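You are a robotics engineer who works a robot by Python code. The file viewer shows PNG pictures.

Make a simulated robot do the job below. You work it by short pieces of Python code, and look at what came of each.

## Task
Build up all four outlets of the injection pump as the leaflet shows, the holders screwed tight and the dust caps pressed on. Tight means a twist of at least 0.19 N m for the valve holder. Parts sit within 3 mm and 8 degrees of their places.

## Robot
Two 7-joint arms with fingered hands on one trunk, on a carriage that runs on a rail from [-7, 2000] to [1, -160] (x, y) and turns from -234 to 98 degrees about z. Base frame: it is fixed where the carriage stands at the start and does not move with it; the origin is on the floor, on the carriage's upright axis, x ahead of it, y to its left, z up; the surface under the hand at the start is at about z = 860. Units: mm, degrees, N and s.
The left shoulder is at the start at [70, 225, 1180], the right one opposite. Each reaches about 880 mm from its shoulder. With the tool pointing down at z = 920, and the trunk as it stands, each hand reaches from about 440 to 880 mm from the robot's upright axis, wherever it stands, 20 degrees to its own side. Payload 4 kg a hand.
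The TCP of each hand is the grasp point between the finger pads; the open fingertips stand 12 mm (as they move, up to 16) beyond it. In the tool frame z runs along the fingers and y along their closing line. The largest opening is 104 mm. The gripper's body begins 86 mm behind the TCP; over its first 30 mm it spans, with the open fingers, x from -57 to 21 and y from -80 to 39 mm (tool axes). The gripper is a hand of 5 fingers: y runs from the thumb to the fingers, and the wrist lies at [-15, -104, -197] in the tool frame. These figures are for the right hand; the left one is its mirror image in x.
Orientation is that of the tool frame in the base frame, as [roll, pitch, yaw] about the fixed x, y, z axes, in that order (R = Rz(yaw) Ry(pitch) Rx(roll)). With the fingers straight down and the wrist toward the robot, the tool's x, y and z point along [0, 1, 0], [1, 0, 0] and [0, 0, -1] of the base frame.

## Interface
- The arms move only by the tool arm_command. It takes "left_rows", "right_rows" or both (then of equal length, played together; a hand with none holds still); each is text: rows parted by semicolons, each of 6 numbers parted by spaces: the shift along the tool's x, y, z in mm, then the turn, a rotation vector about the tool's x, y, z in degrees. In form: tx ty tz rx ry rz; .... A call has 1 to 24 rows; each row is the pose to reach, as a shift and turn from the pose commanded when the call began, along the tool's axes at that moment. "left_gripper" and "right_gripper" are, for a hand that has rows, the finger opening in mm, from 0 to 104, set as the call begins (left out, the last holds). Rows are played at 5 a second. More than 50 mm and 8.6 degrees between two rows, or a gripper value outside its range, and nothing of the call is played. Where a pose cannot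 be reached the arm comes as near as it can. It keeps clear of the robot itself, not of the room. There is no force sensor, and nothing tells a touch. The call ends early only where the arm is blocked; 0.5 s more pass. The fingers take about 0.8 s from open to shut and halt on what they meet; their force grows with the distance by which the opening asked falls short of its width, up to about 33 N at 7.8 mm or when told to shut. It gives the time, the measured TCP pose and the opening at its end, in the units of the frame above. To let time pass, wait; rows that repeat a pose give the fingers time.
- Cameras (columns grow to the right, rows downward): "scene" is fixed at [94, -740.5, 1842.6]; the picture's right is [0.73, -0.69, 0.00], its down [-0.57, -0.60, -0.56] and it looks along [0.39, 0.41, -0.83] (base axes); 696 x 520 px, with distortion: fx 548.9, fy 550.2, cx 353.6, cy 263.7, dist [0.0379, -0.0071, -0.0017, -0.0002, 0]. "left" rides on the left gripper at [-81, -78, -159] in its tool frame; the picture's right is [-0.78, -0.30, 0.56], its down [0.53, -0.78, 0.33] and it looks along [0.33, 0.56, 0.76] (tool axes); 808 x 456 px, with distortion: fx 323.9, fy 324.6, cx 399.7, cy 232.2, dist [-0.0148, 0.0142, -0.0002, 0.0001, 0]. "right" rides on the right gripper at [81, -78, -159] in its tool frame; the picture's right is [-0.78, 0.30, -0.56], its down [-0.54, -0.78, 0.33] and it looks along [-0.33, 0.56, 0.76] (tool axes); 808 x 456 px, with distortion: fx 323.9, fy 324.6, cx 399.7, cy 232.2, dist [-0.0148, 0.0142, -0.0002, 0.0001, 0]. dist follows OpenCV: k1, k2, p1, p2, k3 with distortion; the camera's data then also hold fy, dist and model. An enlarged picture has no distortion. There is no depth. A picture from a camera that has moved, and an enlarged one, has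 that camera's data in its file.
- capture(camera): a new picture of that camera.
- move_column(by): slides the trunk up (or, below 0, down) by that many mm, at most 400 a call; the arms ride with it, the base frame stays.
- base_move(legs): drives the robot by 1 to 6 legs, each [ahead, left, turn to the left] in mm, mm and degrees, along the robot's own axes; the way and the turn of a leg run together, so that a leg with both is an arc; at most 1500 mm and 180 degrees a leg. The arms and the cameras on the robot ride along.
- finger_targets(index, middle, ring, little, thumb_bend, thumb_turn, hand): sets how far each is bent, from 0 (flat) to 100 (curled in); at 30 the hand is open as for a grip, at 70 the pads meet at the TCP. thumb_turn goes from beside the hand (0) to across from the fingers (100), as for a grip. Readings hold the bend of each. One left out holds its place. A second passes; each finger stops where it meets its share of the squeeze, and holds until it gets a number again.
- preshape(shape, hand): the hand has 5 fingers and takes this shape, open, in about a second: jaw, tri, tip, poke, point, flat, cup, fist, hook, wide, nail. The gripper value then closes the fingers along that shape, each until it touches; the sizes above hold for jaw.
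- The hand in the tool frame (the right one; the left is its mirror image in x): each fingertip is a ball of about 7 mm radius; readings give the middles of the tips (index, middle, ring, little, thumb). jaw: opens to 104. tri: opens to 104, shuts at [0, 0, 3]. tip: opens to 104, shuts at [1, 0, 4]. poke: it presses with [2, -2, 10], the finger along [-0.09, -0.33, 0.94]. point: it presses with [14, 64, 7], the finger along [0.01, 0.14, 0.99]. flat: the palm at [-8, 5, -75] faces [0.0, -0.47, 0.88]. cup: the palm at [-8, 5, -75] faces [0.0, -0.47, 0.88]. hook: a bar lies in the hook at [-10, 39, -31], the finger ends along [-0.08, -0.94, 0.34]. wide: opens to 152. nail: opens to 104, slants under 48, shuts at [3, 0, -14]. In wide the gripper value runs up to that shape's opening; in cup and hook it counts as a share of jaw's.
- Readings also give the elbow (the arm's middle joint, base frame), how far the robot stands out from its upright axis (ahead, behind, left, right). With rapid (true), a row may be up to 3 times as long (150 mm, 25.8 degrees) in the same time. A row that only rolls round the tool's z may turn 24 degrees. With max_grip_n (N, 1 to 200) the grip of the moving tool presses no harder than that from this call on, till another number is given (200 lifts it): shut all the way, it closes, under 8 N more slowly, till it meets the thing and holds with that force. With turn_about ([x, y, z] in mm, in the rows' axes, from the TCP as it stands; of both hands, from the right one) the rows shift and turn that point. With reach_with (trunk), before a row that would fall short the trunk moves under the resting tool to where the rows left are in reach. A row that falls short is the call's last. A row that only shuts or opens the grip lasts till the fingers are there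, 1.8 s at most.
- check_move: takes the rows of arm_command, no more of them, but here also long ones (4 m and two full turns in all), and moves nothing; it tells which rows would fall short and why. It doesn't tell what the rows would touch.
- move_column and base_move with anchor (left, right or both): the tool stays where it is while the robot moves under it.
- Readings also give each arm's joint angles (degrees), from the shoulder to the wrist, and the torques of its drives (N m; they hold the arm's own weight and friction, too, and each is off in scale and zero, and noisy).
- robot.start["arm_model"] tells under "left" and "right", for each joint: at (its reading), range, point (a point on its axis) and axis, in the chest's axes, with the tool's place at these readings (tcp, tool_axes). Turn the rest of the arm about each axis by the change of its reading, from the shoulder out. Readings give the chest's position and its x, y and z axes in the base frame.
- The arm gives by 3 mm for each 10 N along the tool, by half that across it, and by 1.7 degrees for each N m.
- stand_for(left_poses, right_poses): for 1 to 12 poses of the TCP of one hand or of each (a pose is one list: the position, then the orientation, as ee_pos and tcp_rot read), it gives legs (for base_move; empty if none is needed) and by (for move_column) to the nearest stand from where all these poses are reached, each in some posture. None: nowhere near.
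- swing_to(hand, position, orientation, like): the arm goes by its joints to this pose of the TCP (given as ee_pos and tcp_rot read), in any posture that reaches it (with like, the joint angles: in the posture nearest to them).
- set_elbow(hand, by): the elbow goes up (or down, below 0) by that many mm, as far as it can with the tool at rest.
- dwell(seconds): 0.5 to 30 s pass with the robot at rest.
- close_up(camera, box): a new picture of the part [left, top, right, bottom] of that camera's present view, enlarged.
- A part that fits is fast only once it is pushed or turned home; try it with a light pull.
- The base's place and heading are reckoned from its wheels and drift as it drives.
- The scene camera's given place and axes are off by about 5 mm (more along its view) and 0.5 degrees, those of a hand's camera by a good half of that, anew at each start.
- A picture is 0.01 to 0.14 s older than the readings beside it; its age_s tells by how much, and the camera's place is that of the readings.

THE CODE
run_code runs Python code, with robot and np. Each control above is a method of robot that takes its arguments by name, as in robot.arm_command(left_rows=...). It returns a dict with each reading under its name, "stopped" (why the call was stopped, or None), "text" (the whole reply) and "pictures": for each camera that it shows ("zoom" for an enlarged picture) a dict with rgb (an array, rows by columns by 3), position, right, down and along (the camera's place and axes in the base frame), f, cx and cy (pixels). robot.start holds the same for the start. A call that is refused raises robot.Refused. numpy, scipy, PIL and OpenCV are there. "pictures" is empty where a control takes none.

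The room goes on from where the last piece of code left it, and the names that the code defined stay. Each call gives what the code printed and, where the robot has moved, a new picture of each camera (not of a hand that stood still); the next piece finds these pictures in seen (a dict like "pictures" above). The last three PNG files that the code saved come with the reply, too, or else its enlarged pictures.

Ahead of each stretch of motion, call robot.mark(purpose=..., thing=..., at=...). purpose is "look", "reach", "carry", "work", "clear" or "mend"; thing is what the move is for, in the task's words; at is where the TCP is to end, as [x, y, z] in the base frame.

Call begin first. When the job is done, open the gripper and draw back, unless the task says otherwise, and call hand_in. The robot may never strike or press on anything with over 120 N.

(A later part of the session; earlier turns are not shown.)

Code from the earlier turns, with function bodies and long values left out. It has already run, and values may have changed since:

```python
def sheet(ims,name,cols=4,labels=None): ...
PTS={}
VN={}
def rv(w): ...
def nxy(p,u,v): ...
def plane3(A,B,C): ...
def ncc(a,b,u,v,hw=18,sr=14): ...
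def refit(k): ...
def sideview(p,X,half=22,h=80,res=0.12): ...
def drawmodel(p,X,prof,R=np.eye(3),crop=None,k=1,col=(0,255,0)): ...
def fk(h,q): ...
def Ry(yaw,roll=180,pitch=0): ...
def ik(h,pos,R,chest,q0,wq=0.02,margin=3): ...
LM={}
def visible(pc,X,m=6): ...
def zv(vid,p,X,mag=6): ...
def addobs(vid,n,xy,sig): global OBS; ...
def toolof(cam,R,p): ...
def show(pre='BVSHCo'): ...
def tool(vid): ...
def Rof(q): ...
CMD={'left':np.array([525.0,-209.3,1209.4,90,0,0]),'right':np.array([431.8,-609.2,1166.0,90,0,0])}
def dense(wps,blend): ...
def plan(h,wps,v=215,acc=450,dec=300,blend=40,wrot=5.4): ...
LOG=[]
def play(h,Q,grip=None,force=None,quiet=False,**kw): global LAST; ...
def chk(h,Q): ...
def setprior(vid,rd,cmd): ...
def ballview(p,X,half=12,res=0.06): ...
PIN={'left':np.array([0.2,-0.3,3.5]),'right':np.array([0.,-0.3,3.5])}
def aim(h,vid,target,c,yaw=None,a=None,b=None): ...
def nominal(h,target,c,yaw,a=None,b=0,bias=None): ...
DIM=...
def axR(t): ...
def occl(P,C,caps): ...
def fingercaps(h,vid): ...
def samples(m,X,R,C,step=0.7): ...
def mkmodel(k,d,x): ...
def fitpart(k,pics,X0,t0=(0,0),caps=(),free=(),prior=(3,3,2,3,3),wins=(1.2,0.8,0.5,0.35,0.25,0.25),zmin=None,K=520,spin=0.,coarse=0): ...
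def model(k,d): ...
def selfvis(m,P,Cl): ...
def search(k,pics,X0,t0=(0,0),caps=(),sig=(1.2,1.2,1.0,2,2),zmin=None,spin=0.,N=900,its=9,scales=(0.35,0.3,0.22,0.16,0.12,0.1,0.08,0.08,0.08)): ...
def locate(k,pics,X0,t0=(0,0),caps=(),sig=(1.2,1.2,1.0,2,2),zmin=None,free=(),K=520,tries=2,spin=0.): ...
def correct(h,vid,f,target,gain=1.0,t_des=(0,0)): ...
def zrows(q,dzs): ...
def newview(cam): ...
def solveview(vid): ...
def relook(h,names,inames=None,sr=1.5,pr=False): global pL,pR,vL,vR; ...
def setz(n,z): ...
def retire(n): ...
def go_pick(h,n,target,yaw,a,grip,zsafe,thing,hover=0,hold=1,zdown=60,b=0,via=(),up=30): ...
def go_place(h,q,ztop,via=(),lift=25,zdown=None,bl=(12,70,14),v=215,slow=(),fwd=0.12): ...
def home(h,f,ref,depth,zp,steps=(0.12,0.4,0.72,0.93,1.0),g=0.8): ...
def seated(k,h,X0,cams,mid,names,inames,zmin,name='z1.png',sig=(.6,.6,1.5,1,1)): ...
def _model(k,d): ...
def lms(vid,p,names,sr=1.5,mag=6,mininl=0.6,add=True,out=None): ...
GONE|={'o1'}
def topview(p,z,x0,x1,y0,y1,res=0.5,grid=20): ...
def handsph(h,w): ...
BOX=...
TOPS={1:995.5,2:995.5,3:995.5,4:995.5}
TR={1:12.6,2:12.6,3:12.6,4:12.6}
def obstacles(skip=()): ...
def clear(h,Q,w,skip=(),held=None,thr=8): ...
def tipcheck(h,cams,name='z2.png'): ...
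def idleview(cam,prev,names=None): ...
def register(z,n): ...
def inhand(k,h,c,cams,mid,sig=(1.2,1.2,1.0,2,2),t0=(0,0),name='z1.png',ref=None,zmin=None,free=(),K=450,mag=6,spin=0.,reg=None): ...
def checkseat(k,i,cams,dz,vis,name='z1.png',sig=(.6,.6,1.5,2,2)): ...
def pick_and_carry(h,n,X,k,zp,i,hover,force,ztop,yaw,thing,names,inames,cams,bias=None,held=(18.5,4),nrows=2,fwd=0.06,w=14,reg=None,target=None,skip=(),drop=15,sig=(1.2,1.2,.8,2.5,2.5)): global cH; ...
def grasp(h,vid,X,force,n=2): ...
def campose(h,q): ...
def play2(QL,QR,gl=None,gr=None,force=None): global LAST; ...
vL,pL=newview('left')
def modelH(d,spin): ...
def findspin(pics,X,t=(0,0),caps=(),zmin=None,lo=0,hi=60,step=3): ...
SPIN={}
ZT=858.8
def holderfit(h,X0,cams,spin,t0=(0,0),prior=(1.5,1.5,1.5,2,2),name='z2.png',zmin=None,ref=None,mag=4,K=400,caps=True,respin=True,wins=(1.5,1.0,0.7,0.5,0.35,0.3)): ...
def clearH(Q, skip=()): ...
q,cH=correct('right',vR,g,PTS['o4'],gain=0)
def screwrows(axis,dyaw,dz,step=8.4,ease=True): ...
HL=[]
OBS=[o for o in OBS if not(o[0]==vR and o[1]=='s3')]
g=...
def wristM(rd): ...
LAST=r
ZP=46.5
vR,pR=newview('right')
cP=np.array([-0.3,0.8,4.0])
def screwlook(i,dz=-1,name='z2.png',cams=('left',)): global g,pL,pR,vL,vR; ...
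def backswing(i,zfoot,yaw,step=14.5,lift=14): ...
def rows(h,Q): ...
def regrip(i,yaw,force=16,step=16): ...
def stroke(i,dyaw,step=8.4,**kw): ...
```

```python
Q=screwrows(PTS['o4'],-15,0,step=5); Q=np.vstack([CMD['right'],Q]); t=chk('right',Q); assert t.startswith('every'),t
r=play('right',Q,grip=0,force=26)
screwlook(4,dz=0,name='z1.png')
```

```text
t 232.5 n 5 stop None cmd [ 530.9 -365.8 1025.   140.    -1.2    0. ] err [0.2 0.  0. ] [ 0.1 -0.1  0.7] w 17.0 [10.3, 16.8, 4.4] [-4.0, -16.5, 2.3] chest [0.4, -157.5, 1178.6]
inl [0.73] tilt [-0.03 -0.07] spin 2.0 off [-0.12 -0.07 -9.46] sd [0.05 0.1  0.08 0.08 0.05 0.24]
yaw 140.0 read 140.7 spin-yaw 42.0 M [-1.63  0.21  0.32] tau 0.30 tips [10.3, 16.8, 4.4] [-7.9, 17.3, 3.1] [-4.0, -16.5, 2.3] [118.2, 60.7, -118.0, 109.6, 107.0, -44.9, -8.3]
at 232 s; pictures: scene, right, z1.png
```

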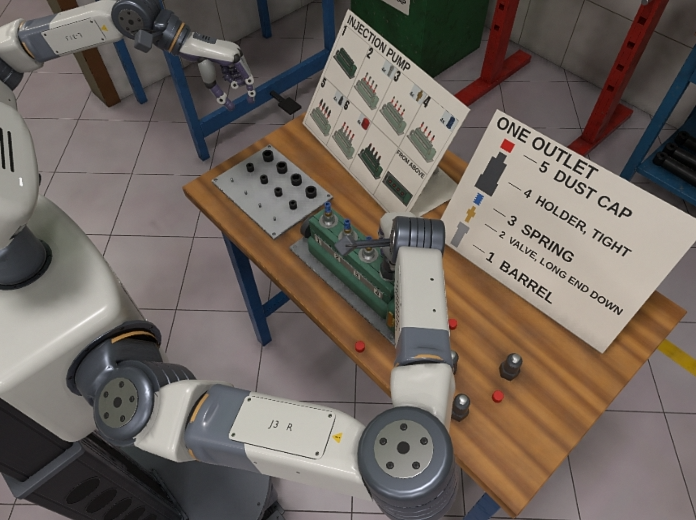

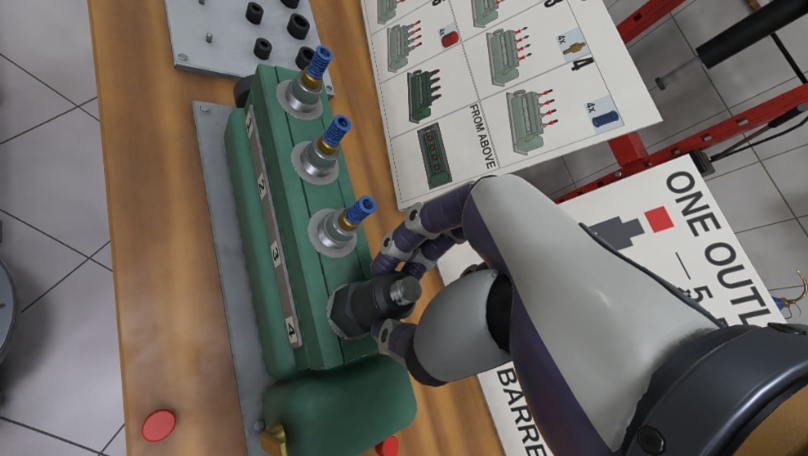

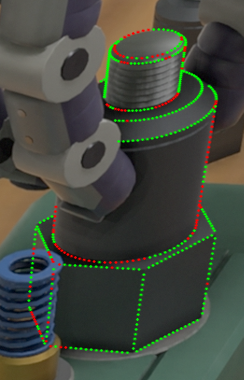

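```python
from PIL import Image
for cm in ['scene','left','right']:
    p=robot.capture(camera=cm)['pictures'][cm]
    Image.fromarray(p['rgb']).resize((int(p['rgb'].shape[1]*1.5),int(p['rgb'].shape[0]*1.5)),Image.LANCZOS).save('c_%s.png'%cm)
print(HL)
print({k:v for k,v in LAST.items() if k not in('pictures','text')})
```

```text
[(4, np.float64(180.0), np.float64(34.12719513971741), np.float64(-4.148910833802233)), (4, np.float64(20.0), np.float64(55.00373575298576), np.float64(-4.654470499150193)), (4, np.float64(225.0), np.float64(54.07410486659416), np.float64(-4.481852913847433)), (4, np.float64(105.0), np.float64(13.289322804792045), np.float64(-5.0473851926310545)), (4, np.float64(135.0), np.float64(55.75702504065902), np.float64(-5.078697710304368)), (4, np.float64(225.0), np.float64(55.732143796588026), np.float64(-4.945884096060922)), (4, np.float64(165.0), np.float64(55.93569830242258), np.float64(-5.235543460556528)), (4, np.float64(15.0), np.float64(28.249891077189705), np.float64(-5.831751444247743)), (4, np.float64(275.0), np.float64(27.551940176982875), np.float64(-5.780130640256175)), (4, np.float64(140.0), np.float64(15.564633475856983), np.float64(-6.364489339957117)), (4, np.float64(-5.0), np.float64(52.28702094862919), np.float64(-6.897403061830005)), (4, np.float64(140.0), np.float64(36.742580584037135), np.float64(-7.53846551350739)), (4, np.float64(-5.0), np.float64(14.298040127406558), np.float64(-8.152940696054998)), (4, np.float64(168.0), np.float64(35.45244098085343), np.float64(-8.51233888772083)), (4, np.float64(83.0), np.float64(9.643490663287952), np.float64(-9.016129446720129)), (4, np.float64(-10.0), np.float64(35.918753973606755), np.float64(-9.374270567112603)), (4, np.float64(155.0), np.float64(14.838756716186314), np.float64(-9.307498490548596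)), (4, np.float64(140.0), np.float64(2.034666599432177), np.float64(-9.463630559918215))]
{'stopped': None, 'time': 232.5, 'left_ee_pos': [518.1, 45.1, 1139.7], 'left_tcp_rot': [164.5, 17.7, 52.3], 'left_gripper_width': 25.8, 'left_shape': 'tip', 'left_bend': [59.0, 93.0, 95.0, 96.0, 61.0, 100.0], 'left_fingertips': [[0.0, 20.6, 4.5], [8.8, -3.5, -47.3], [24.6, -7.0, -54.9], [36.1, -8.3, -61.5], [0.0, -21.0, 2.5]], 'left_joint angles': [98.4, 71.1, -79.8, 112.2, -72.0, 51.6, -167.9], 'left_joint torques': [12.7, -1.96, 8.83, -0.53, 0.06, -1.11, 0.03], 'left_elbow': [196.7, 383.9, 1197.2], 'right_ee_pos': [531.1, -365.8, 1025.0], 'right_tcp_rot': [178.7, 0.0, 140.7], 'right_gripper_width': 17.0, 'right_shape': 'tri', 'right_bend': [63.0, 62.0, 100.0, 100.0, 62.0, 100.0], 'right_fingertips': [[10.3, 16.8, 4.4], [-7.9, 17.3, 3.1], [-25.0, -4.6, -64.9], [-37.1, -5.8, -70.0], [-4.0, -16.5, 2.3]], 'right_joint angles': [118.2, 60.7, -118.0, 109.6, 107.0, -44.9, -8.3], 'right_joint torques': [12.27, -5.12, 10.41, -3.87, 0.42, 1.62, 0.38], 'right_elbow': [236.1, -669.8, 1254.8], "right joints allow a turn about the tool's z of": [180.0, -170.0], 'trunk travel left (down, up)': [-675.0, 265.0], 'robot x, y, heading': [-0.3, -158.4, 0.1], 'stands out': [592.0, 228.0, 2378.0, 590.0], 'chest position': [0.4, -157.5, 1178.6], 'chest axes': [[1.0, -0.0001, 0.0002], [0.0001, 1.0, 0.0006], [-0.0002, -0.0006, 1.0]]}
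at 232 s; pictures: c_scene.png, c_left.png, c_right.png
```

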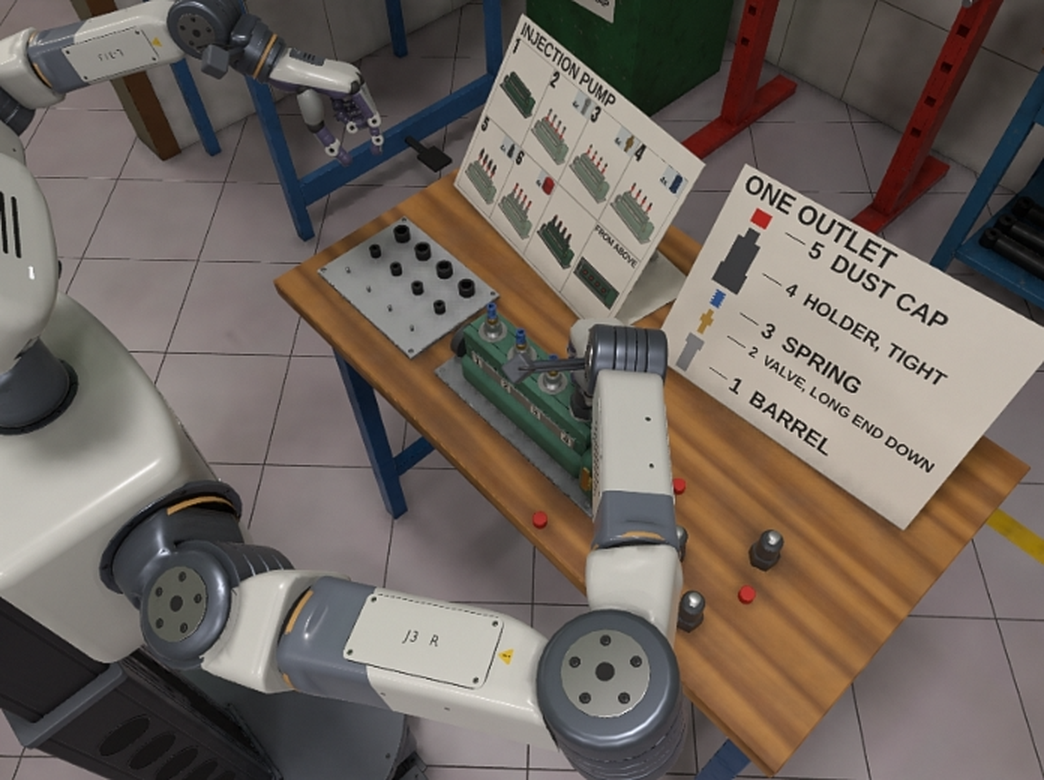

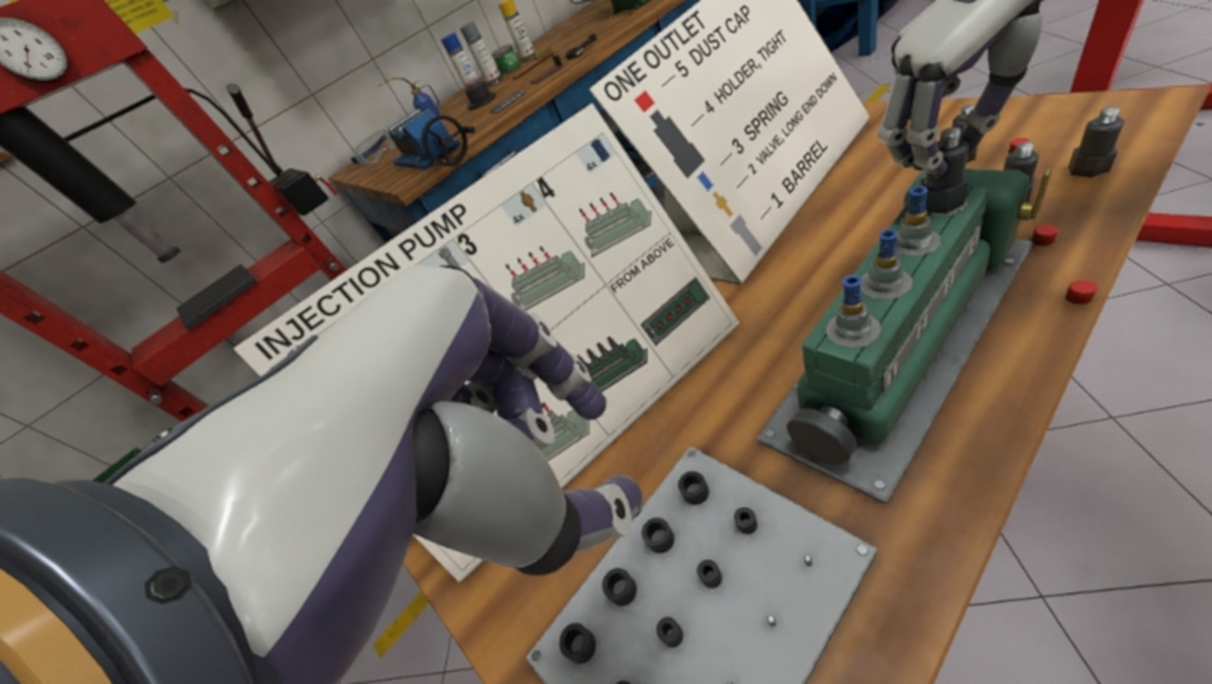

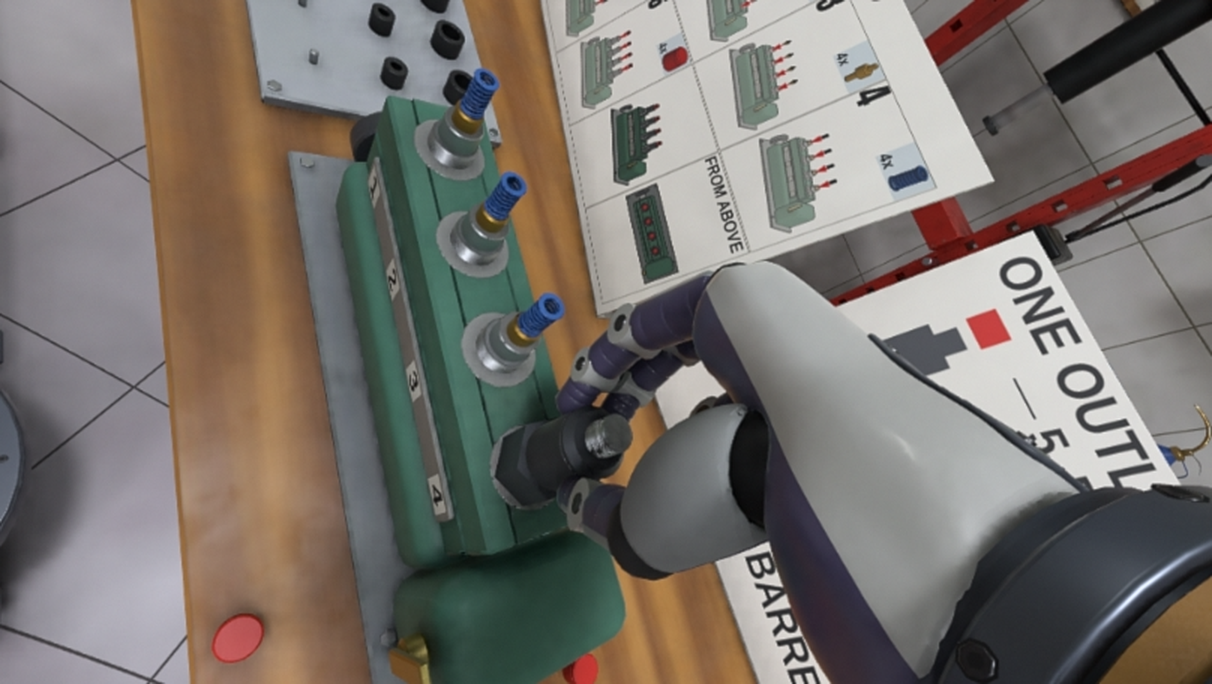

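```python
for h,q,r in LOG[-32:]:
    if h!='right': continue
    Mt,tau=wristM(r); lag=((r['right_tcp_rot'][2]-q[3]+180)%360)-180
    with np.printoptions(precision=2): print(r['time'],'yaw',q[3],'z %.1f'%q[2],'lag %.1f'%lag,'tau %.2f'%tau,Mt,r['right_gripper_width'],r['right_joint torques'][4:],r['right_fingertips'][0],r['right_fingertips'][4])
print(BOX)
```

```text
140.5 yaw 165.0 z 908.4 lag -0.1 tau -0.00 [-0.94  0.08  0.03] 44.9 [0.9, 0.24, 0.07] [-0.5, 29.4, 3.4] [-0.5, -30.9, 3.8]
142.0 yaw 165.0 z 908.4 lag -0.1 tau -0.09 [-1.06  0.09 -0.05] 23.2 [1.01, 0.23, 0.01] [-0.2, 16.8, 3.7] [0.0, -19.5, 3.8]
146.3 yaw 270.0 z 1079.4 lag -0.1 tau 0.04 [-1.12 -0.03  0.13] 20.7 [0.63, -0.85, 0.09] [1.6, 18.4, 3.6] [3.1, -18.2, 3.0]
148.1 yaw 270.0 z 1036.4 lag -0.1 tau -0.01 [-1.15 -0.05  0.1 ] 20.7 [0.65, -0.9, 0.05] [1.6, 18.4, 3.6] [2.3, -18.8, 3.3]
149.4 yaw 270.0 z 1029.0 lag -0.1 tau -0.04 [-0.91  0.04  0.01] 20.6 [0.44, -0.77, 0.03] [1.6, 18.4, 3.6] [-0.7, -18.7, 3.6]
152.2 yaw 180.0 z 1028.2 lag 0.0 tau -0.02 [-0.95  0.11 -0.01] 21.1 [0.83, 0.29, 0.06] [1.5, 17.0, 3.5] [-0.7, -18.7, 3.6]
156.7 yaw 20.0 z 1027.4 lag 0.2 tau 0.08 [-0.72  0.01  0.13] 21.0 [-0.45, -0.58, 0.11] [1.5, 17.0, 3.5] [-0.7, -18.7, 3.6]
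161.3 yaw 225.0 z 1028.6 lag 0.2 tau -0.08 [-0.88  0.06 -0.05] 37.9 [0.84, -0.24, 0.0] [0.6, 25.5, 3.6] [-0.4, -27.2, 2.9]
162.5 yaw 225.0 z 1028.6 lag 0.2 tau -0.14 [-1.05  0.51 -0.33] 25.8 [0.91, -0.79, 0.05] [1.5, 18.4, 4.3] [0.1, -18.5, 2.2]
166.2 yaw 105.0 z 1027.7 lag 0.0 tau 0.04 [-1.11 -0.35  0.3 ] 23.6 [-0.9, 0.25, 0.03] [7.4, 17.2, 4.7] [-2.1, -17.9, 2.6]
168.9 yaw 135.0 z 1081.7 lag 0.1 tau -0.10 [-0.64  0.1  -0.1 ] 38.4 [0.09, 0.64, -0.02] [-0.4, 25.9, 4.1] [-0.4, -27.9, 2.4]
173.0 yaw 225.0 z 1029.5 lag 0.2 tau -0.03 [-0.91  0.12 -0.02] 38.4 [0.86, -0.28, 0.05] [8.1, 27.4, 4.0] [0.6, -27.6, 3.0]
174.1 yaw 225.0 z 1029.5 lag 0.1 tau -0.09 [-0.97  0.12 -0.07] 22.3 [0.92, -0.32, 0.01] [8.7, 16.7, 3.0] [0.3, -19.5, 3.4]
176.5 yaw 165.0 z 1029.1 lag 0.0 tau -0.12 [-0.72 -0.2   0.04] 19.2 [0.27, 0.64, -0.09] [8.9, 16.9, 4.2] [0.8, -19.2, 3.2]
180.7 yaw 15.0 z 1028.2 lag -0.2 tau 0.06 [-0.08 -0.34  0.24] 19.2 [0.28, -0.32, -0.01] [8.5, 15.6, 3.5] [0.1, -19.0, 3.1]
185.8 yaw 275.0 z 1028.7 lag 0.1 tau 0.00 [-1.03 -0.01  0.08] 37.2 [0.56, -0.8, 0.06] [7.8, 25.4, 4.3] [-0.5, -26.4, 3.7]
187.0 yaw 275.0 z 1028.7 lag 0.0 tau -0.03 [-0.85  0.07 -0.  ] 22.9 [0.39, -0.72, 0.04] [9.6, 17.2, 2.6] [1.2, -18.2, 3.5]
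191.1 yaw 140.0 z 1028.1 lag 0.0 tau -0.13 [-0.49  0.14 -0.17] 20.2 [0.15, 0.46, -0.05] [8.8, 15.9, 4.6] [1.2, -18.2, 3.5]
195.5 yaw -5.0 z 1027.5 lag 0.0 tau 0.07 [-0.49 -0.51  0.37] 20.7 [0.35, -0.71, -0.01] [8.8, 15.9, 4.6] [1.2, -18.2, 3.5]
200.8 yaw 275.0 z 1027.6 lag 0.1 tau 0.03 [-0.86 -0.08  0.14] 38.8 [0.53, -0.61, 0.06] [9.1, 26.3, 3.9] [0.0, -26.7, 2.6]
202.2 yaw 275.0 z 1027.6 lag 0.0 tau -0.06 [-1.13 -0.03  0.04] 22.1 [0.63, -0.89, 0.01] [9.3, 17.0, 2.9] [0.0, -18.7, 3.5]
205.3 yaw 140.0 z 1027.1 lag 0.0 tau -0.12 [-0.73  0.27 -0.2 ] 20.5 [0.3, 0.68, 0.0] [9.3, 17.0, 2.9] [0.0, -18.7, 3.5]
208.5 yaw -5.0 z 1026.5 lag 0.2 tau -0.01 [-0.27 -0.17  0.1 ] 20.0 [0.06, -0.33, -0.02] [9.3, 17.0, 2.9] [0.0, -18.7, 3.5]
214.2 yaw 268.0 z 1026.4 lag 0.3 tau 0.02 [-0.91 -0.04  0.11] 36.3 [0.59, -0.61, 0.06] [8.5, 24.7, 4.4] [-0.9, -26.9, 3.1]
215.7 yaw 268.0 z 1026.4 lag 0.2 tau -0.02 [-0.99 -0.1   0.1 ] 19.2 [0.69, -0.64, 0.02] [10.1, 15.5, 4.0] [-0.2, -18.8, 2.7]
218.1 yaw 168.0 z 1026.0 lag 0.0 tau 0.01 [-0.76 -0.13  0.13] 19.1 [0.41, 0.62, 0.03] [8.6, 16.1, 3.7] [-0.2, -18.8, 2.7]
220.3 yaw 83.0 z 1025.6 lag 0.0 tau 0.06 [-0.66 -0.13  0.17] 19.2 [-0.59, -0.14, 0.06] [8.6, 16.1, 3.7] [-0.2, -18.8, 2.7]
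222.9 yaw -10.0 z 1025.2 lag -0.2 tau -0.02 [-0.64 -0.19  0.13] 19.2 [-0.03, -0.68, -0.01] [8.6, 16.1, 3.7] [-0.2, -18.8, 2.7]
227.6 yaw 205.0 z 1025.2 lag 0.1 tau -0.01 [-0.84  0.02  0.05] 37.9 [0.84, 0.09, 0.05] [7.7, 24.8, 4.0] [-1.1, -27.1, 2.9]
229.0 yaw 205.0 z 1025.2 lag 0.0 tau -0.10 [-1.03  0.01 -0.03] 22.6 [1.02, 0.07, -0.02] [9.0, 17.7, 3.3] [0.4, -18.3, 2.7]
230.9 yaw 155.0 z 1025.0 lag 0.2 tau 0.22 [-1.37 -0.1   0.38] 19.7 [0.5, 1.33, 0.24] [9.4, 16.4, 4.1] [-5.4, -17.0, 2.1]
232.5 yaw 140.0 z 1025.0 lag 0.7 tau 0.30 [-1.63  0.21  0.32] 17.0 [0.42, 1.62, 0.38] [10.3, 16.8, 4.4] [-4.0, -16.5, 2.3]
{'table': ([410, -800, 800], [960, 185, 858.0]), 'tray': ([461, -78, 858.0], [637, 153, 868]), 'pbase': ([472, -460, 858.0], [592, -118, 866]), 'plow': ([492, -400, 866], [572, -155, 925]), 'ptop': ([503, -395, 900], [561, -158, 974]), 'gov': ([487, -456, 866], [577, -396, 960]), 'lever': ([474, -436, 890], [490, -414, 945]), 'flange': ([502, -140, 870], [562, -120, 930])}
at 232 s; pictures: none, as the robot has not moved
```

```python
def handsph(h,w):
    tri=LAST[h+'_shape']=='tri'; xi=8.5 if tri else 0
    s=[('itip',(xi,w/2+7,4),7.3),('idip',(xi,w/2+15,-7),9),('imid',(2+xi*.7,w/2+17,-20),9),('ipip',(4+xi*.5,w/3+25,-32),10),('iprox',(5+xi*.3,w/5+27,-53),11),('imcp',(6,28,-75),14),
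       ('ttip',(0,-w/2-7.5,3),8.2),('tdip',(0,-w/2-16,-14),10),('tprox',(0,-w/3-24,-34),11),('tbase',(0,-38,-58),16),('tbase2',(0,-40,-85),20)]
    if tri: s+=[('mtip',(-8.5,w/2+7,4),7.3),('mdip',(-9,w/2+15,-7),9),('mmid',(-10,w/2+17,-20),9),('mpip',(-10,w/3+25,-32),10),('mprox',(-11,w/5+27,-53),11),('mmcp',(-11,28,-78),14)]
    for x,k in (((-26,8),(-43,14)) if tri else ((-10,0),(-26,6),(-43,12))): s+=[('cdip',(x,-1,-40-k),9),('cmid',(x,12,-41-k),9),('cpip',(x,25,-42-k),11),('cprox',(x,26,-62-k/2),12),('cmcp',(x,25,-82),15)]
    s+=[('palm',(-33,-8,-108),25),('palm',(-3,-8,-108),25),('palm',(-15,-50,-135),34),('flange',(-15,-75,-160),44),('wrist',(-15,-104,-197),58),('cam',(86,-86,-170),26)]
    P=np.array([a[1] for a in s],float)
    if h=='left': P[:,0]*=-1
    return [a[0] for a in s],P,np.array([a[2] for a in s])
TOPS[4]=1044; TR[4]=14; GONE|={'s4','d4'}
print(GONE,[n for n in LM])
H1spin=g['spin']
PIN['right']=cP.copy()
X=np.r_[PTS['H2'][:2],ZT+ZP]
for yaw in (165,180,195):
    try:
        Q=go_pick('right','H2',X,yaw,-1.2,42,1085,'valve holder',zdown=75,up=50)
        print(yaw,len(Q)); clear('right',Q,42,thr=10)
    except AssertionError as e: print(yaw,e)
print(Q)
```

```text
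{'V2', 'S4', 'o1', 'B1', 'o3', 'S1', 'V3', 'H1', 'd4', 'o4', 'o2', 'B4', 'S3', 'B3', 'V1', 'S2', 'B2', 'V4', 's4'} ['B4', 'B1', 'B2', 'V4', 'V1', 'V2', 'V3', 'S1', 'H1', 'H2', 'H3', 'H4', 'C1', 'C2', 'C3', 'C4', 'o1', 'o2', 'o3', 'S3', 'S2', 'B3', 'S4', 'o4', 'b1', 'b2', 'b3', 'b4', 'v2', 'v1', 'v3', 'v4', 's2', 's1', 's3', 's4', 'd1', 'd2', 'd3', 'd4']
165 12
clearance: ['H2-ttip 7.1@10.2', 'out4-itip 5.8@4.6']
180 12
clearance: ['H2-ttip 7.1@10.2', 'out4-itip 5.6@4.6']
195 13
clearance: ['H2-mtip 7.1@11.4', 'out4-itip 5.6@4.8']
[[ 530.9 -365.8 1025.   140.    -1.2    0. ]
 [ 530.9 -365.8 1035.5  140.    -1.2    0. ]
 [ 530.8 -366.6 1063.9  140.2   -1.2    0. ]
 [ 528.5 -390.5 1071.4  147.4   -1.2    0. ]
 [ 525.9 -417.  1056.9  155.4   -1.2    0. ]
 [ 523.3 -443.5 1042.4  163.4   -1.2    0. ]
 [ 520.7 -470.  1027.9  171.3   -1.2    0. ]
 [ 518.1 -496.5 1013.4  179.3   -1.2    0. ]
 [ 515.5 -523.   997.9  187.2   -1.2    0. ]
 [ 513.3 -545.3  967.   194.    -1.2    0. ]
 [ 512.9 -548.8  936.1  195.    -1.2    0. ]
 [ 512.9 -548.8  916.9  195.    -1.2    0. ]
 [ 512.9 -548.8  909.7  195.    -1.2    0. ]]
at 232 s; pictures: scene
```

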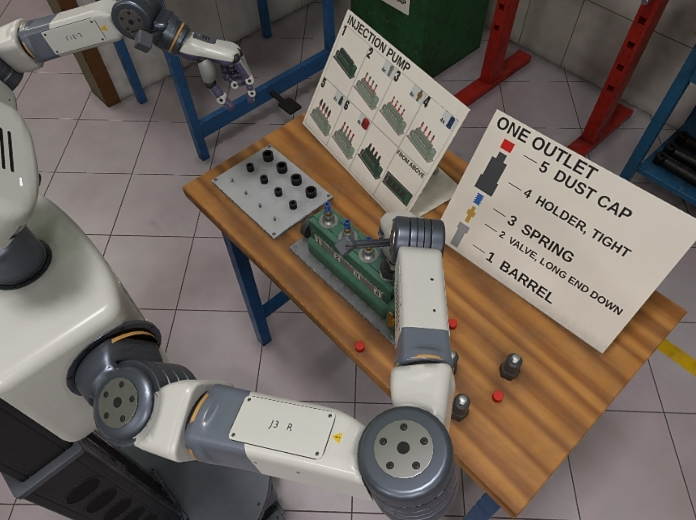

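```python
Q=go_pick('right','H2',X,180,-1.2,42,1096,'valve holder',zdown=80,up=50,hold=1)
clear('right',Q,42,thr=10)
robot.mark(purpose='reach',thing='valve holder',at=Q[-1,:3].tolist())
r=play('right',Q,grip=42,force=16)
out=relook('right',['C2','C3','H3','H4','C4','C1'],['s1','s2','C1','d1'],pr=True)
vid=vR; T,Rt=tool(vR); print('holder in tool',Rt.T@(np.r_[PTS['H2'][:2],ZT+ZP]-T),'want',cP)
_,pS=newview('scene')
g=holderfit('right',np.r_[PTS['H2'][:2],ZT],['right'],SPIN['H2'],respin=False)
print('holder in tool',Rt.T@(g['X']+[0,0,ZP]-T))
```

```text
clearance: ['H2-ttip 7.1@10.2', 'out4-mtip 7.1@0.0']
t 236.2 n 12 stop None cmd [ 512.7 -548.8  909.7  180.    -1.2    0. ] err [ 1.7 -0.1 -1.2] [-0.2 -0.   0.1] w 42.5 [8.9, 27.6, 4.3] [-0.5, -28.8, 3.5] chest [0.0, -157.3, 1175.5]
R112 {'C2': 0.5, 'H4': 0.5, 'C1': 0.4} true-cmd [ 1.48 -0.15 -0.57]
L113 {'s1': 0.4, 's2': 0.4, 'C1': 0.2, 'd1': 0.4}
['R112 C2 r8.54 i0.73', 'R112 C3 r9.38 i0.29 X', 'R112 H4 r6.94 i0.90', 'R112 C1 r8.49 i0.86', 'L113 s1 r3.61 i0.97', 'L113 s2 r3.59 i0.92', 'L113 C1 r8.51 i0.88', 'L113 d1 r19.27 i0.65']
holder in tool [1.4 1.  3.8] want [-0.3  0.8  4. ]
inl [0.91] tilt [ 0.06 -0.13] spin 36.2 off [-0.05 -0.04  0.5 ] sd [0.07 0.07 0.19 0.07 0.07 0.18]
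holder in tool [1.4 0.9 3.3]
at 236 s; pictures: scene, right, z2.png
```

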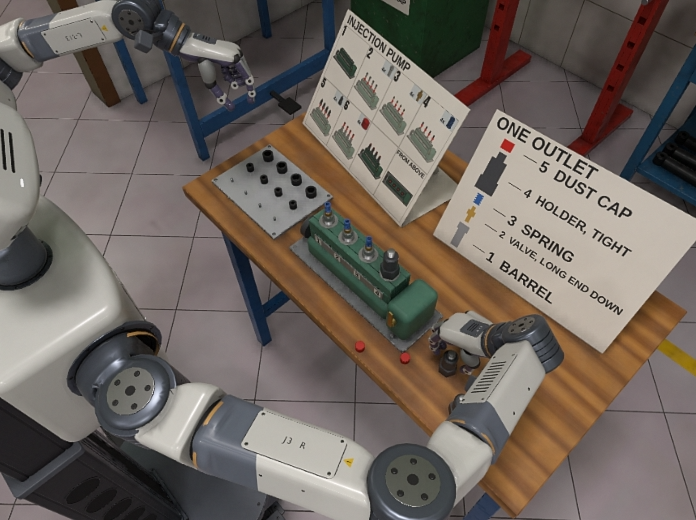

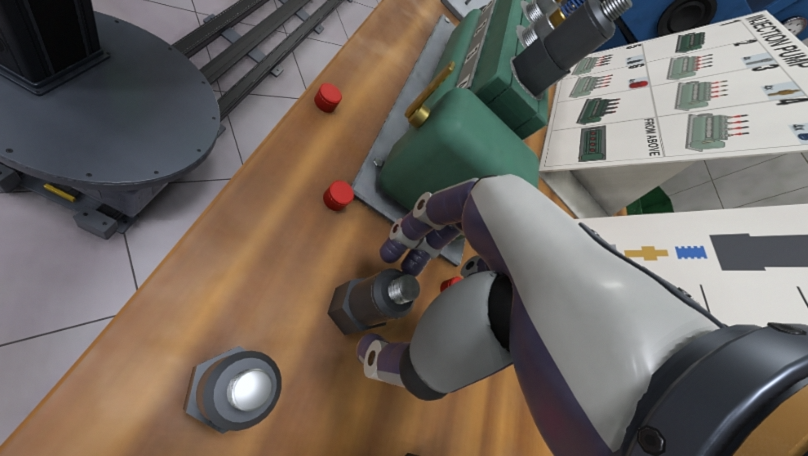

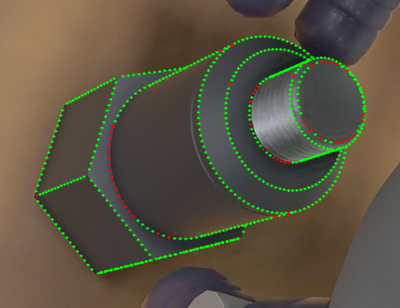

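```python
g1=holderfit('right',PTS['o4']+[0,0,-9.46],['left','scene'],H1spin,ref=PTS['o4'],respin=False,caps=False,prior=(.1,.1,1.0,.1,.1),name='z1.png')
r=grasp('right',vR,np.r_[PTS['H2'][:2],ZT+ZP],16,n=1)
print(r['right_fingertips'])
out=relook('right',['C2','H4','C1'],None)
T,Rt=tool(vR)
g=holderfit('right',np.r_[PTS['H2'][:2],ZT],['right'],SPIN['H2'],respin=False)
print('holder in tool',Rt.T@(g['X']+axR(g['t'])@[0,0,ZP]-T))
```

```text
inl [0.78 0.84] tilt [-0.01 -0.06] spin 2.1 off [-0.07 -0.06 -9.44] sd [0.03 0.04 0.03 0.05 0.04 0.16]
corr [-1.7  0.2  0.2]
t 236.9 n 1 stop None cmd [ 511.  -548.6  909.9  180.    -1.2    0. ] err [ 0.6  1.  -2.6] [-0.2 -0.   0.1] w 28.1 [9.0, 19.8, 2.8] [0.1, -21.4, 3.4] chest [-0.2, -157.2, 1175.8]
[[9.0, 19.8, 2.8], [-7.9, 20.1, 4.0], [-25.0, -6.8, -55.8], [-36.2, -7.3, -62.0], [0.1, -21.4, 3.4]]
R114 {'C2': 0.4, 'H4': 0.5, 'C1': 0.2} true-cmd [ 0.5   0.89 -0.91]
inl [0.86] tilt [ 0.05 -0.14] spin 36.1 off [-0.05 -0.04  0.38] sd [0.08 0.09 0.21 0.07 0.08 0.24]
holder in tool [-1.1 -0.3  3.3]
at 237 s; pictures: scene, right, z1.png, z2.png
```

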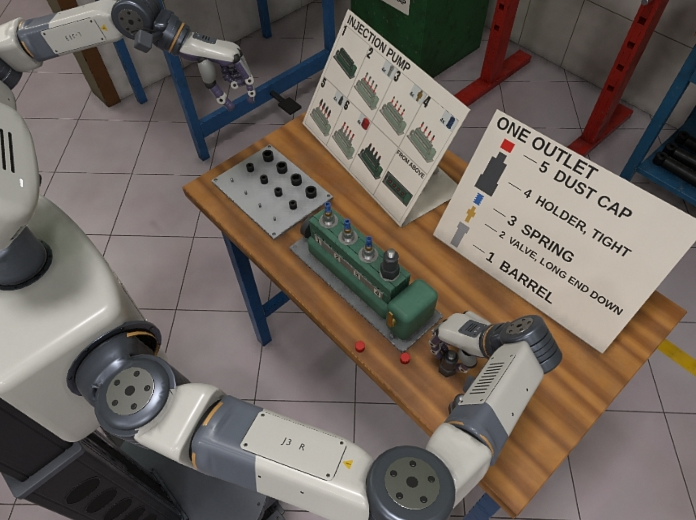

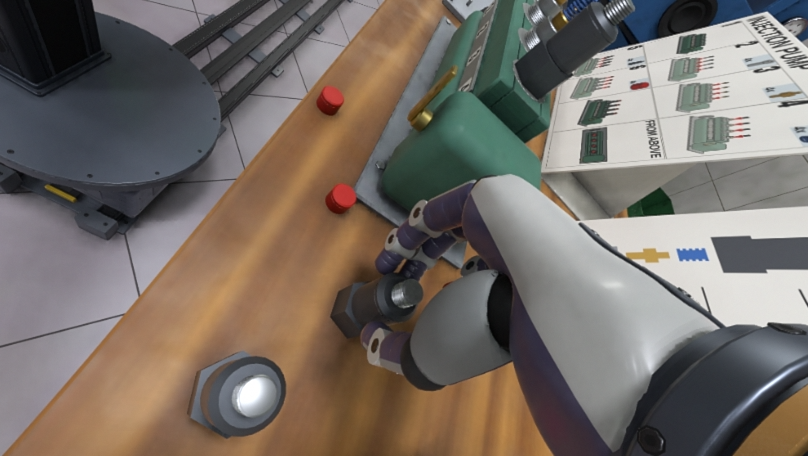

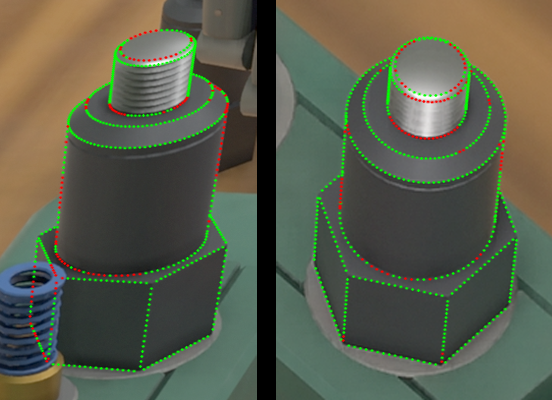

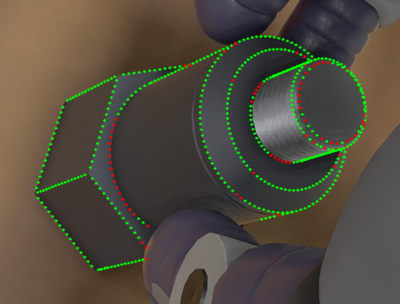

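```python
retire('H2')
def carryH(i,ztop=1112,hover=46):
    global cH
    cH=np.array([-0.5,0.5,3.6])+rv([-CMD['right'][4],-CMD['right'][5],0])@np.array([0,0,ZP])
    q=nominal('right',PTS['o%d'%i]+[0,0,hover],cH,268,a=-1.2,b=0,bias=np.zeros(3))
    Q=go_place('right',q,ztop,lift=70,bl=(35,55,20),fwd=0.25)
    clear('right',Q,22,thr=12); clearH(Q); return Q
Q=carryH(3); print(Q)
```

```text
clearance: []
holder gaps []
[[ 511.  -548.6  919.8  180.    -1.2    0. ]
 [ 511.  -548.6  946.   180.    -1.2    0. ]
 [ 511.5 -543.5  985.1  181.9   -1.2    0. ]
 [ 512.7 -528.8 1023.3  187.2   -1.2    0. ]
 [ 514.2 -511.9 1060.5  193.4   -1.2    0. ]
 [ 516.  -491.8 1090.4  200.8   -1.2    0. ]
 [ 517.8 -471.1 1104.6  208.3   -1.2    0. ]
 [ 519.6 -450.3 1110.7  215.9   -1.2    0. ]
 [ 521.4 -429.6 1112.   223.5   -1.2    0. ]
 [ 523.3 -408.8 1112.   231.1   -1.2    0. ]
 [ 525.1 -388.1 1112.   238.7   -1.2    0. ]
 [ 526.9 -367.3 1112.   246.2   -1.2    0. ]
 [ 528.7 -347.  1112.   253.7   -1.2    0. ]
 [ 530.2 -329.9 1112.   259.9   -1.2    0. ]
 [ 531.3 -316.5 1109.7  264.8   -1.2    0. ]
 [ 532.1 -308.2 1097.   267.9   -1.2    0. ]
 [ 532.1 -307.8 1085.   268.    -1.2    0. ]
 [ 532.1 -307.8 1080.1  268.    -1.2    0. ]]
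at 237 s; pictures: scene
```

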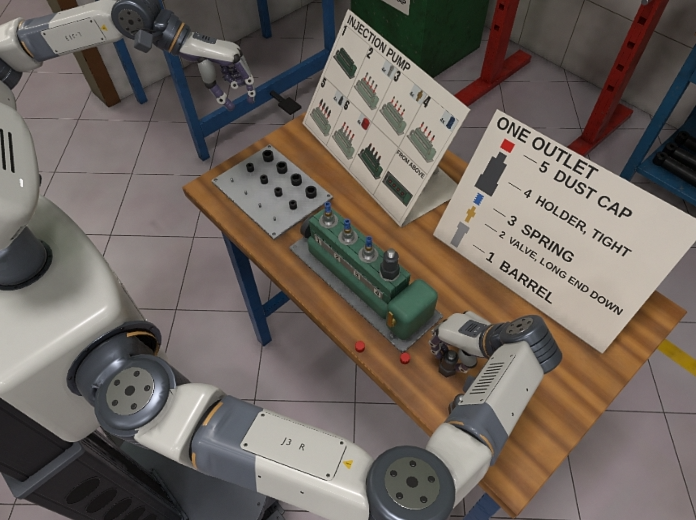

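```python
Q=np.vstack([CMD['right'],Q])
robot.mark(purpose='carry',thing='valve holder',at=(Q[-1,:3]-[0,0,50]).tolist())
r=play('right',Q)
print(r['right_fingertips'])
out=relook('right',['C1','C2','C3'],['s1','s2','C1','d1'],pr=True)
T,Rt=tool(vR)
g=holderfit('right',T+Rt@cH,['left','right'],(SPIN['H2']+88)%60,ref=PTS['o3'],respin=False,prior=(2,2,1.5,2.5,2.5))
print('foot in tool',Rt.T@(g['X']-T),cH)
```

```text
t 241.2 n 19 stop None cmd [ 532.1 -307.8 1080.1  268.    -1.2    0. ] err [-0.3 -0.1 -2.5] [-0.2  0.1 -0.3] w 19.7 [8.3, 14.8, 3.2] [0.6, -18.8, 3.7] chest [0.4, -157.1, 1181.0]
[[8.3, 14.8, 3.2], [-8.9, 17.0, 4.0], [-24.7, -3.9, -66.2], [-37.0, -4.8, -70.8], [0.6, -18.8, 3.7]]
R115 {'C1': 2.2} true-cmd [-0.02 -0.28 -1.13]
L116 {'s1': 0.3, 's2': 0.3, 'C1': 0.2, 'd1': 0.4}
['R115 C1 r8.67 i0.60', 'R115 C2 r8.63 i0.41 X', 'R115 C3 r8.73 i0.54 X', 'L116 s1 r3.59 i0.97', 'L116 s2 r3.57 i0.88', 'L116 C1 r8.49 i0.86', 'L116 d1 r19.23 i0.68']
inl [0.31 0.82] tilt [-0.45 -0.02] spin 4.9 off [ 1.31  0.76 45.22] sd [0.05 0.05 0.03 0.06 0.06 0.21]
foot in tool [-1.8 -1.9 49.7] [-0.5 -0.5 50.1]
at 241 s; pictures: scene, right, z2.png
```

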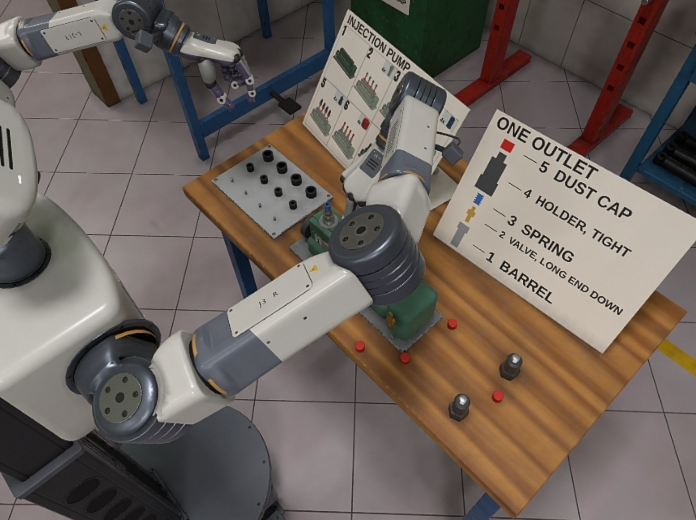

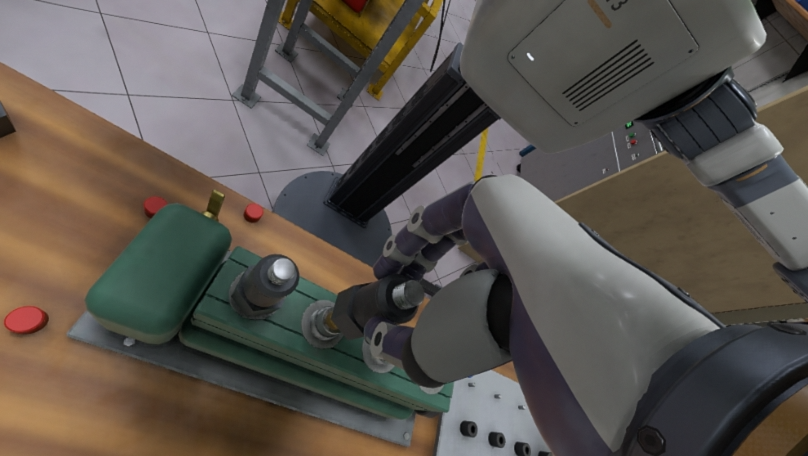

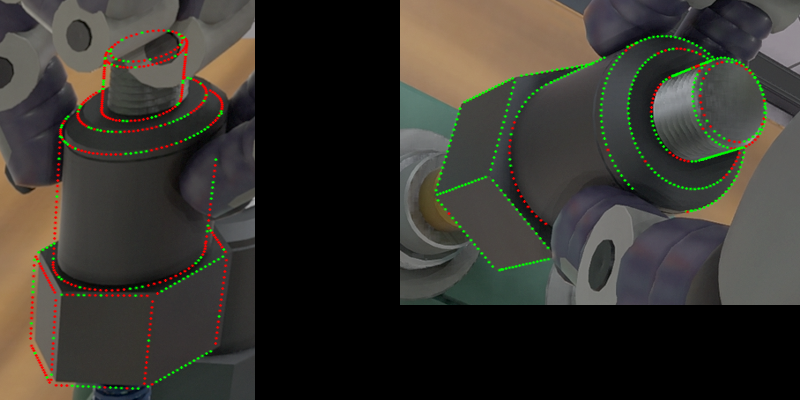

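```python
PTS['h4']=PTS['o4']+[-0.05,-0.05,-9.45+DIM['H']['L']]; LM['h4']=dict(LM['H3'])
OBS[:]=[o for o in OBS if o[0]!=vR]
VN[vR]=VN[vR]*0
out=([],[]); lms(vR,pR,['h4','C1','C2','C3','d3'],sr=2.5,out=out); print(out[1],solveview(vR),tool(vR)[0]-CMD['right'][:3])
OBS[:]=[o for o in OBS if o[0]!=vR]
out=([],[]); lms(vR,pR,['h4','C1','C2','C3','d3'],sr=1.0,out=out); print(out[1],solveview(vR),tool(vR)[0]-CMD['right'][:3])
sheet(out[0],'z1.png',5)
T,Rt=tool(vR)
for cams in (['left'],['right'],['left','right']):
    g=holderfit('right',T+Rt@cH,cams,4.9,ref=PTS['o3'],respin=False,prior=(2,2,1.5,2.5,2.5))
    print('foot in tool',Rt.T@(g['X']-T),cH)
```

```text
['R115 h4 r6.90 i0.66', 'R115 C1 r8.44 i0.89', 'R115 C2 r8.45 i0.54 X', 'R115 C3 r8.44 i1.00', 'R115 d3 r19.13 i0.55 X'] {'h4': 1.0, 'C1': 0.8, 'C3': 0.6} [-0.1 -1.1 -0.6]
['R115 h4 r6.92 i0.62', 'R115 C1 r8.46 i0.92', 'R115 C2 r8.46 i0.55 X', 'R115 C3 r8.46 i1.00', 'R115 d3 r19.18 i0.57 X'] {'h4': 1.1, 'C1': 0.7, 'C3': 0.6} [-0.1 -1.1 -0.6]
inl [0.7] tilt [-0.59 -0.24] spin 5.2 off [ 0.76 -0.28 45.44] sd [0.14 0.4  0.28 0.16 0.08 0.25]
foot in tool [-1.6 -1.5 50. ] [-0.5 -0.5 50.1]
inl [0.84] tilt [-0.61 -0.07] spin 5.0 off [ 1.02  0.01 45.24] sd [0.09 0.08 0.21 0.08 0.07 0.23]
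foot in tool [-1.9 -1.7 50.2] [-0.5 -0.5 50.1]
inl [0.43 0.74] tilt [-0.56  0.33] spin 5.8 off [ 0.72 -0.07 45.51] sd [0.05 0.06 0.03 0.06 0.05 0.17]
foot in tool [-1.8 -1.4 49.9] [-0.5 -0.5 50.1]
at 241 s; pictures: z1.png, z2.png
```

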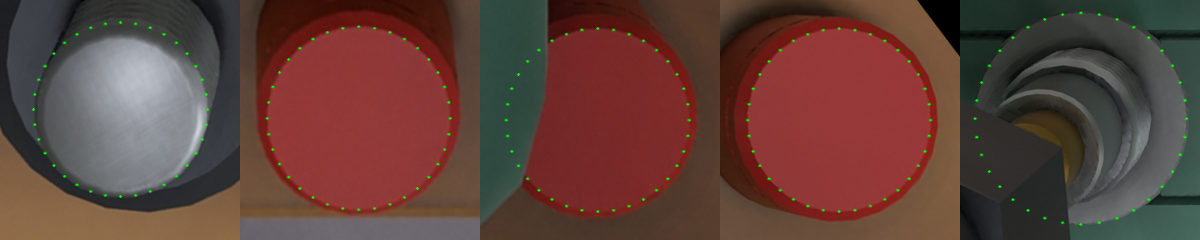

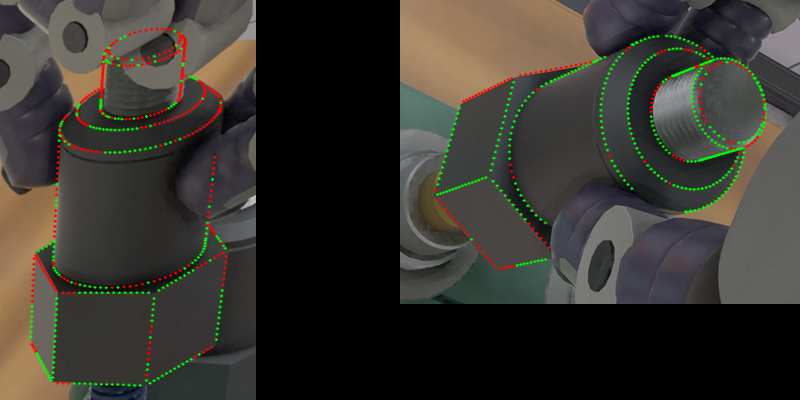

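```python
i=3
q=CMD['right'].copy(); q[:2]-=np.array([0.85,-0.1])
Q=zrows(q,np.array([0.03,0.17,0.42,0.7,0.92,1.0])*(3-45.4))
robot.mark(purpose='carry',thing='valve holder',at=(Q[-1,:3]-[0,0,8]).tolist())
r=play('right',Q)
def look2(i,dz,spin,names=('C1','C2','C3'),cams=('left',)):
    global g,vR,pR,vL,pL
    vR,pR=newview('right'); out=([],[])
    for sr in (2.5,1.0):
        OBS[:]=[o for o in OBS if o[0]!=vR]; out=([],[]); lms(vR,pR,names,sr=sr,out=out); e=solveview(vR)
    print(out[1],e,tool(vR)[0]-CMD['right'][:3])
    vL,pL=idleview('left',vL); lms(vL,pL,[n for n in ('s1','s2','C1','d1') if n not in GONE],sr=1.0); print(solveview(vL))
    G=[]
    for k,c in enumerate((['right'],['left'])):
        G.append(holderfit('right',PTS['o%d'%i]+[0,0,dz],c,spin,ref=PTS['o%d'%i],respin=False,prior=(1.5,1.,1.5,1.5,1.5),name='z%d.png'%(k+1)))
    g=G[1]; return G
G=look2(3,3,5.2,('h4','C1','C2','C3'))
```

```text
t 242.9 n 6 stop None cmd [ 531.2 -307.7 1037.7  268.    -1.2    0. ] err [0.9 1.5 1.3] [-0.3  0.1 -0.2] w 19.2 [8.3, 14.8, 3.2] [0.6, -18.8, 3.7] chest [0.9, -156.6, 1180.6]
['R117 h4 r6.95 i0.67', 'R117 C1 r8.48 i0.82', 'R117 C2 r8.74 i0.43 X'] {'h4': 0.7, 'C1': 1.1} [0.7 0.3 0.9]
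{'s1': 0.4, 's2': 0.4, 'C1': 0.3, 'd1': 0.3}
inl [0.84] tilt [-0.52 -0.25] spin 5.2 off [1.05 1.08 4.35] sd [0.09 0.08 0.21 0.08 0.08 0.24]
inl [0.6] tilt [-0.65 -0.29] spin 5.3 off [1.04 0.08 3.72] sd [0.16 0.45 0.37 0.17 0.09 0.27]
at 243 s; pictures: scene, right, z1.png, z2.png
```

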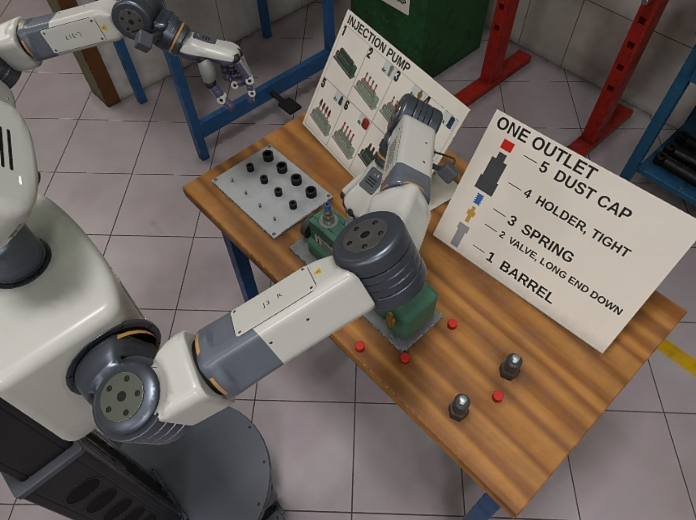

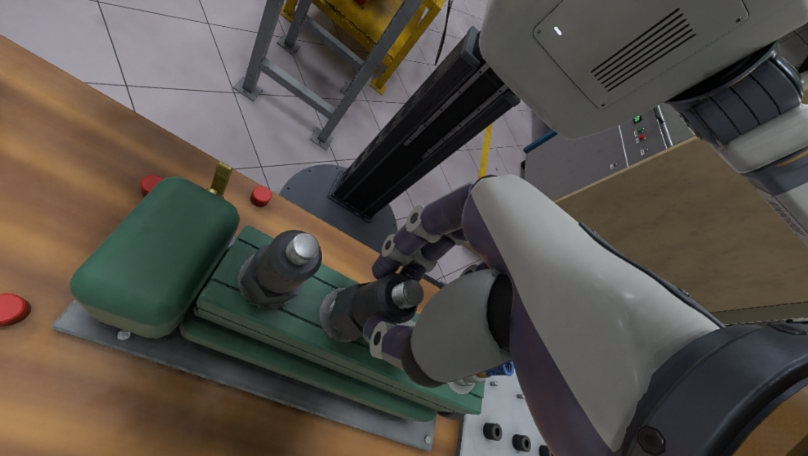

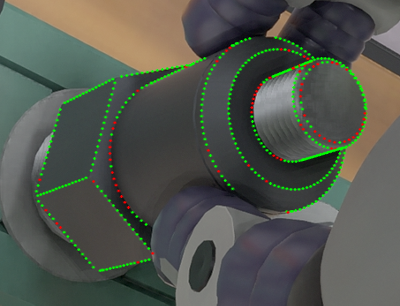

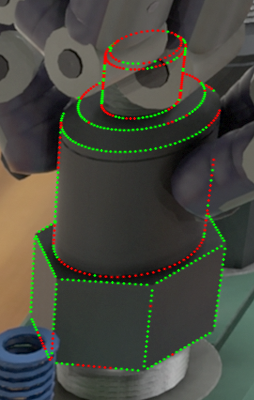

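```python
q=CMD['right'].copy(); q[:2]-=np.array([1.0,0.8])
Q=zrows(q,np.array([0.03,0.2,0.5,0.8,1.0])*(-5-4.0))
r=play('right',Q); print(r['right_fingertips'])
G=look2(3,-3.3,5.2,('h4','C1','C2','C3')); print(wristM(LAST))
```

```text
t 244.3 n 5 stop None cmd [ 530.2 -308.5 1028.7  268.    -1.2    0. ] err [-0.6  2.3  2.4] [-0.3  0.  -0.2] w 19.5 [9.5, 15.4, 4.9] [0.6, -18.8, 3.7] chest [-1.0, -156.0, 1180.1]
[[9.5, 15.4, 4.9], [-9.1, 17.3, 4.3], [-24.7, -3.9, -66.2], [-37.0, -4.8, -70.8], [0.6, -18.8, 3.7]]
['R119 h4 r6.59 i0.34 X', 'R119 C1 r8.61 i0.63', 'R119 C2 r8.66 i0.39 X'] {'C1': 2.8} [-0.6  1.4  2.2]
{'s1': 0.5, 's2': 0.2, 'C1': 0.2, 'd1': 0.9}
inl [0.85] tilt [-2.07 -1.92] spin 5.2 off [-0.17  0.14 -2.54] sd [0.09 0.08 0.19 0.09 0.08 0.26]
inl [0.61] tilt [-2.09 -2.12] spin 5.3 off [-0.76 -0.92 -1.29] sd [0.16 0.45 0.39 0.17 0.08 0.27]
(array([-0. , -0.1,  0. ]), np.float64(0.004259969888873797))
at 244 s; pictures: scene, right, z1.png, z2.png
```

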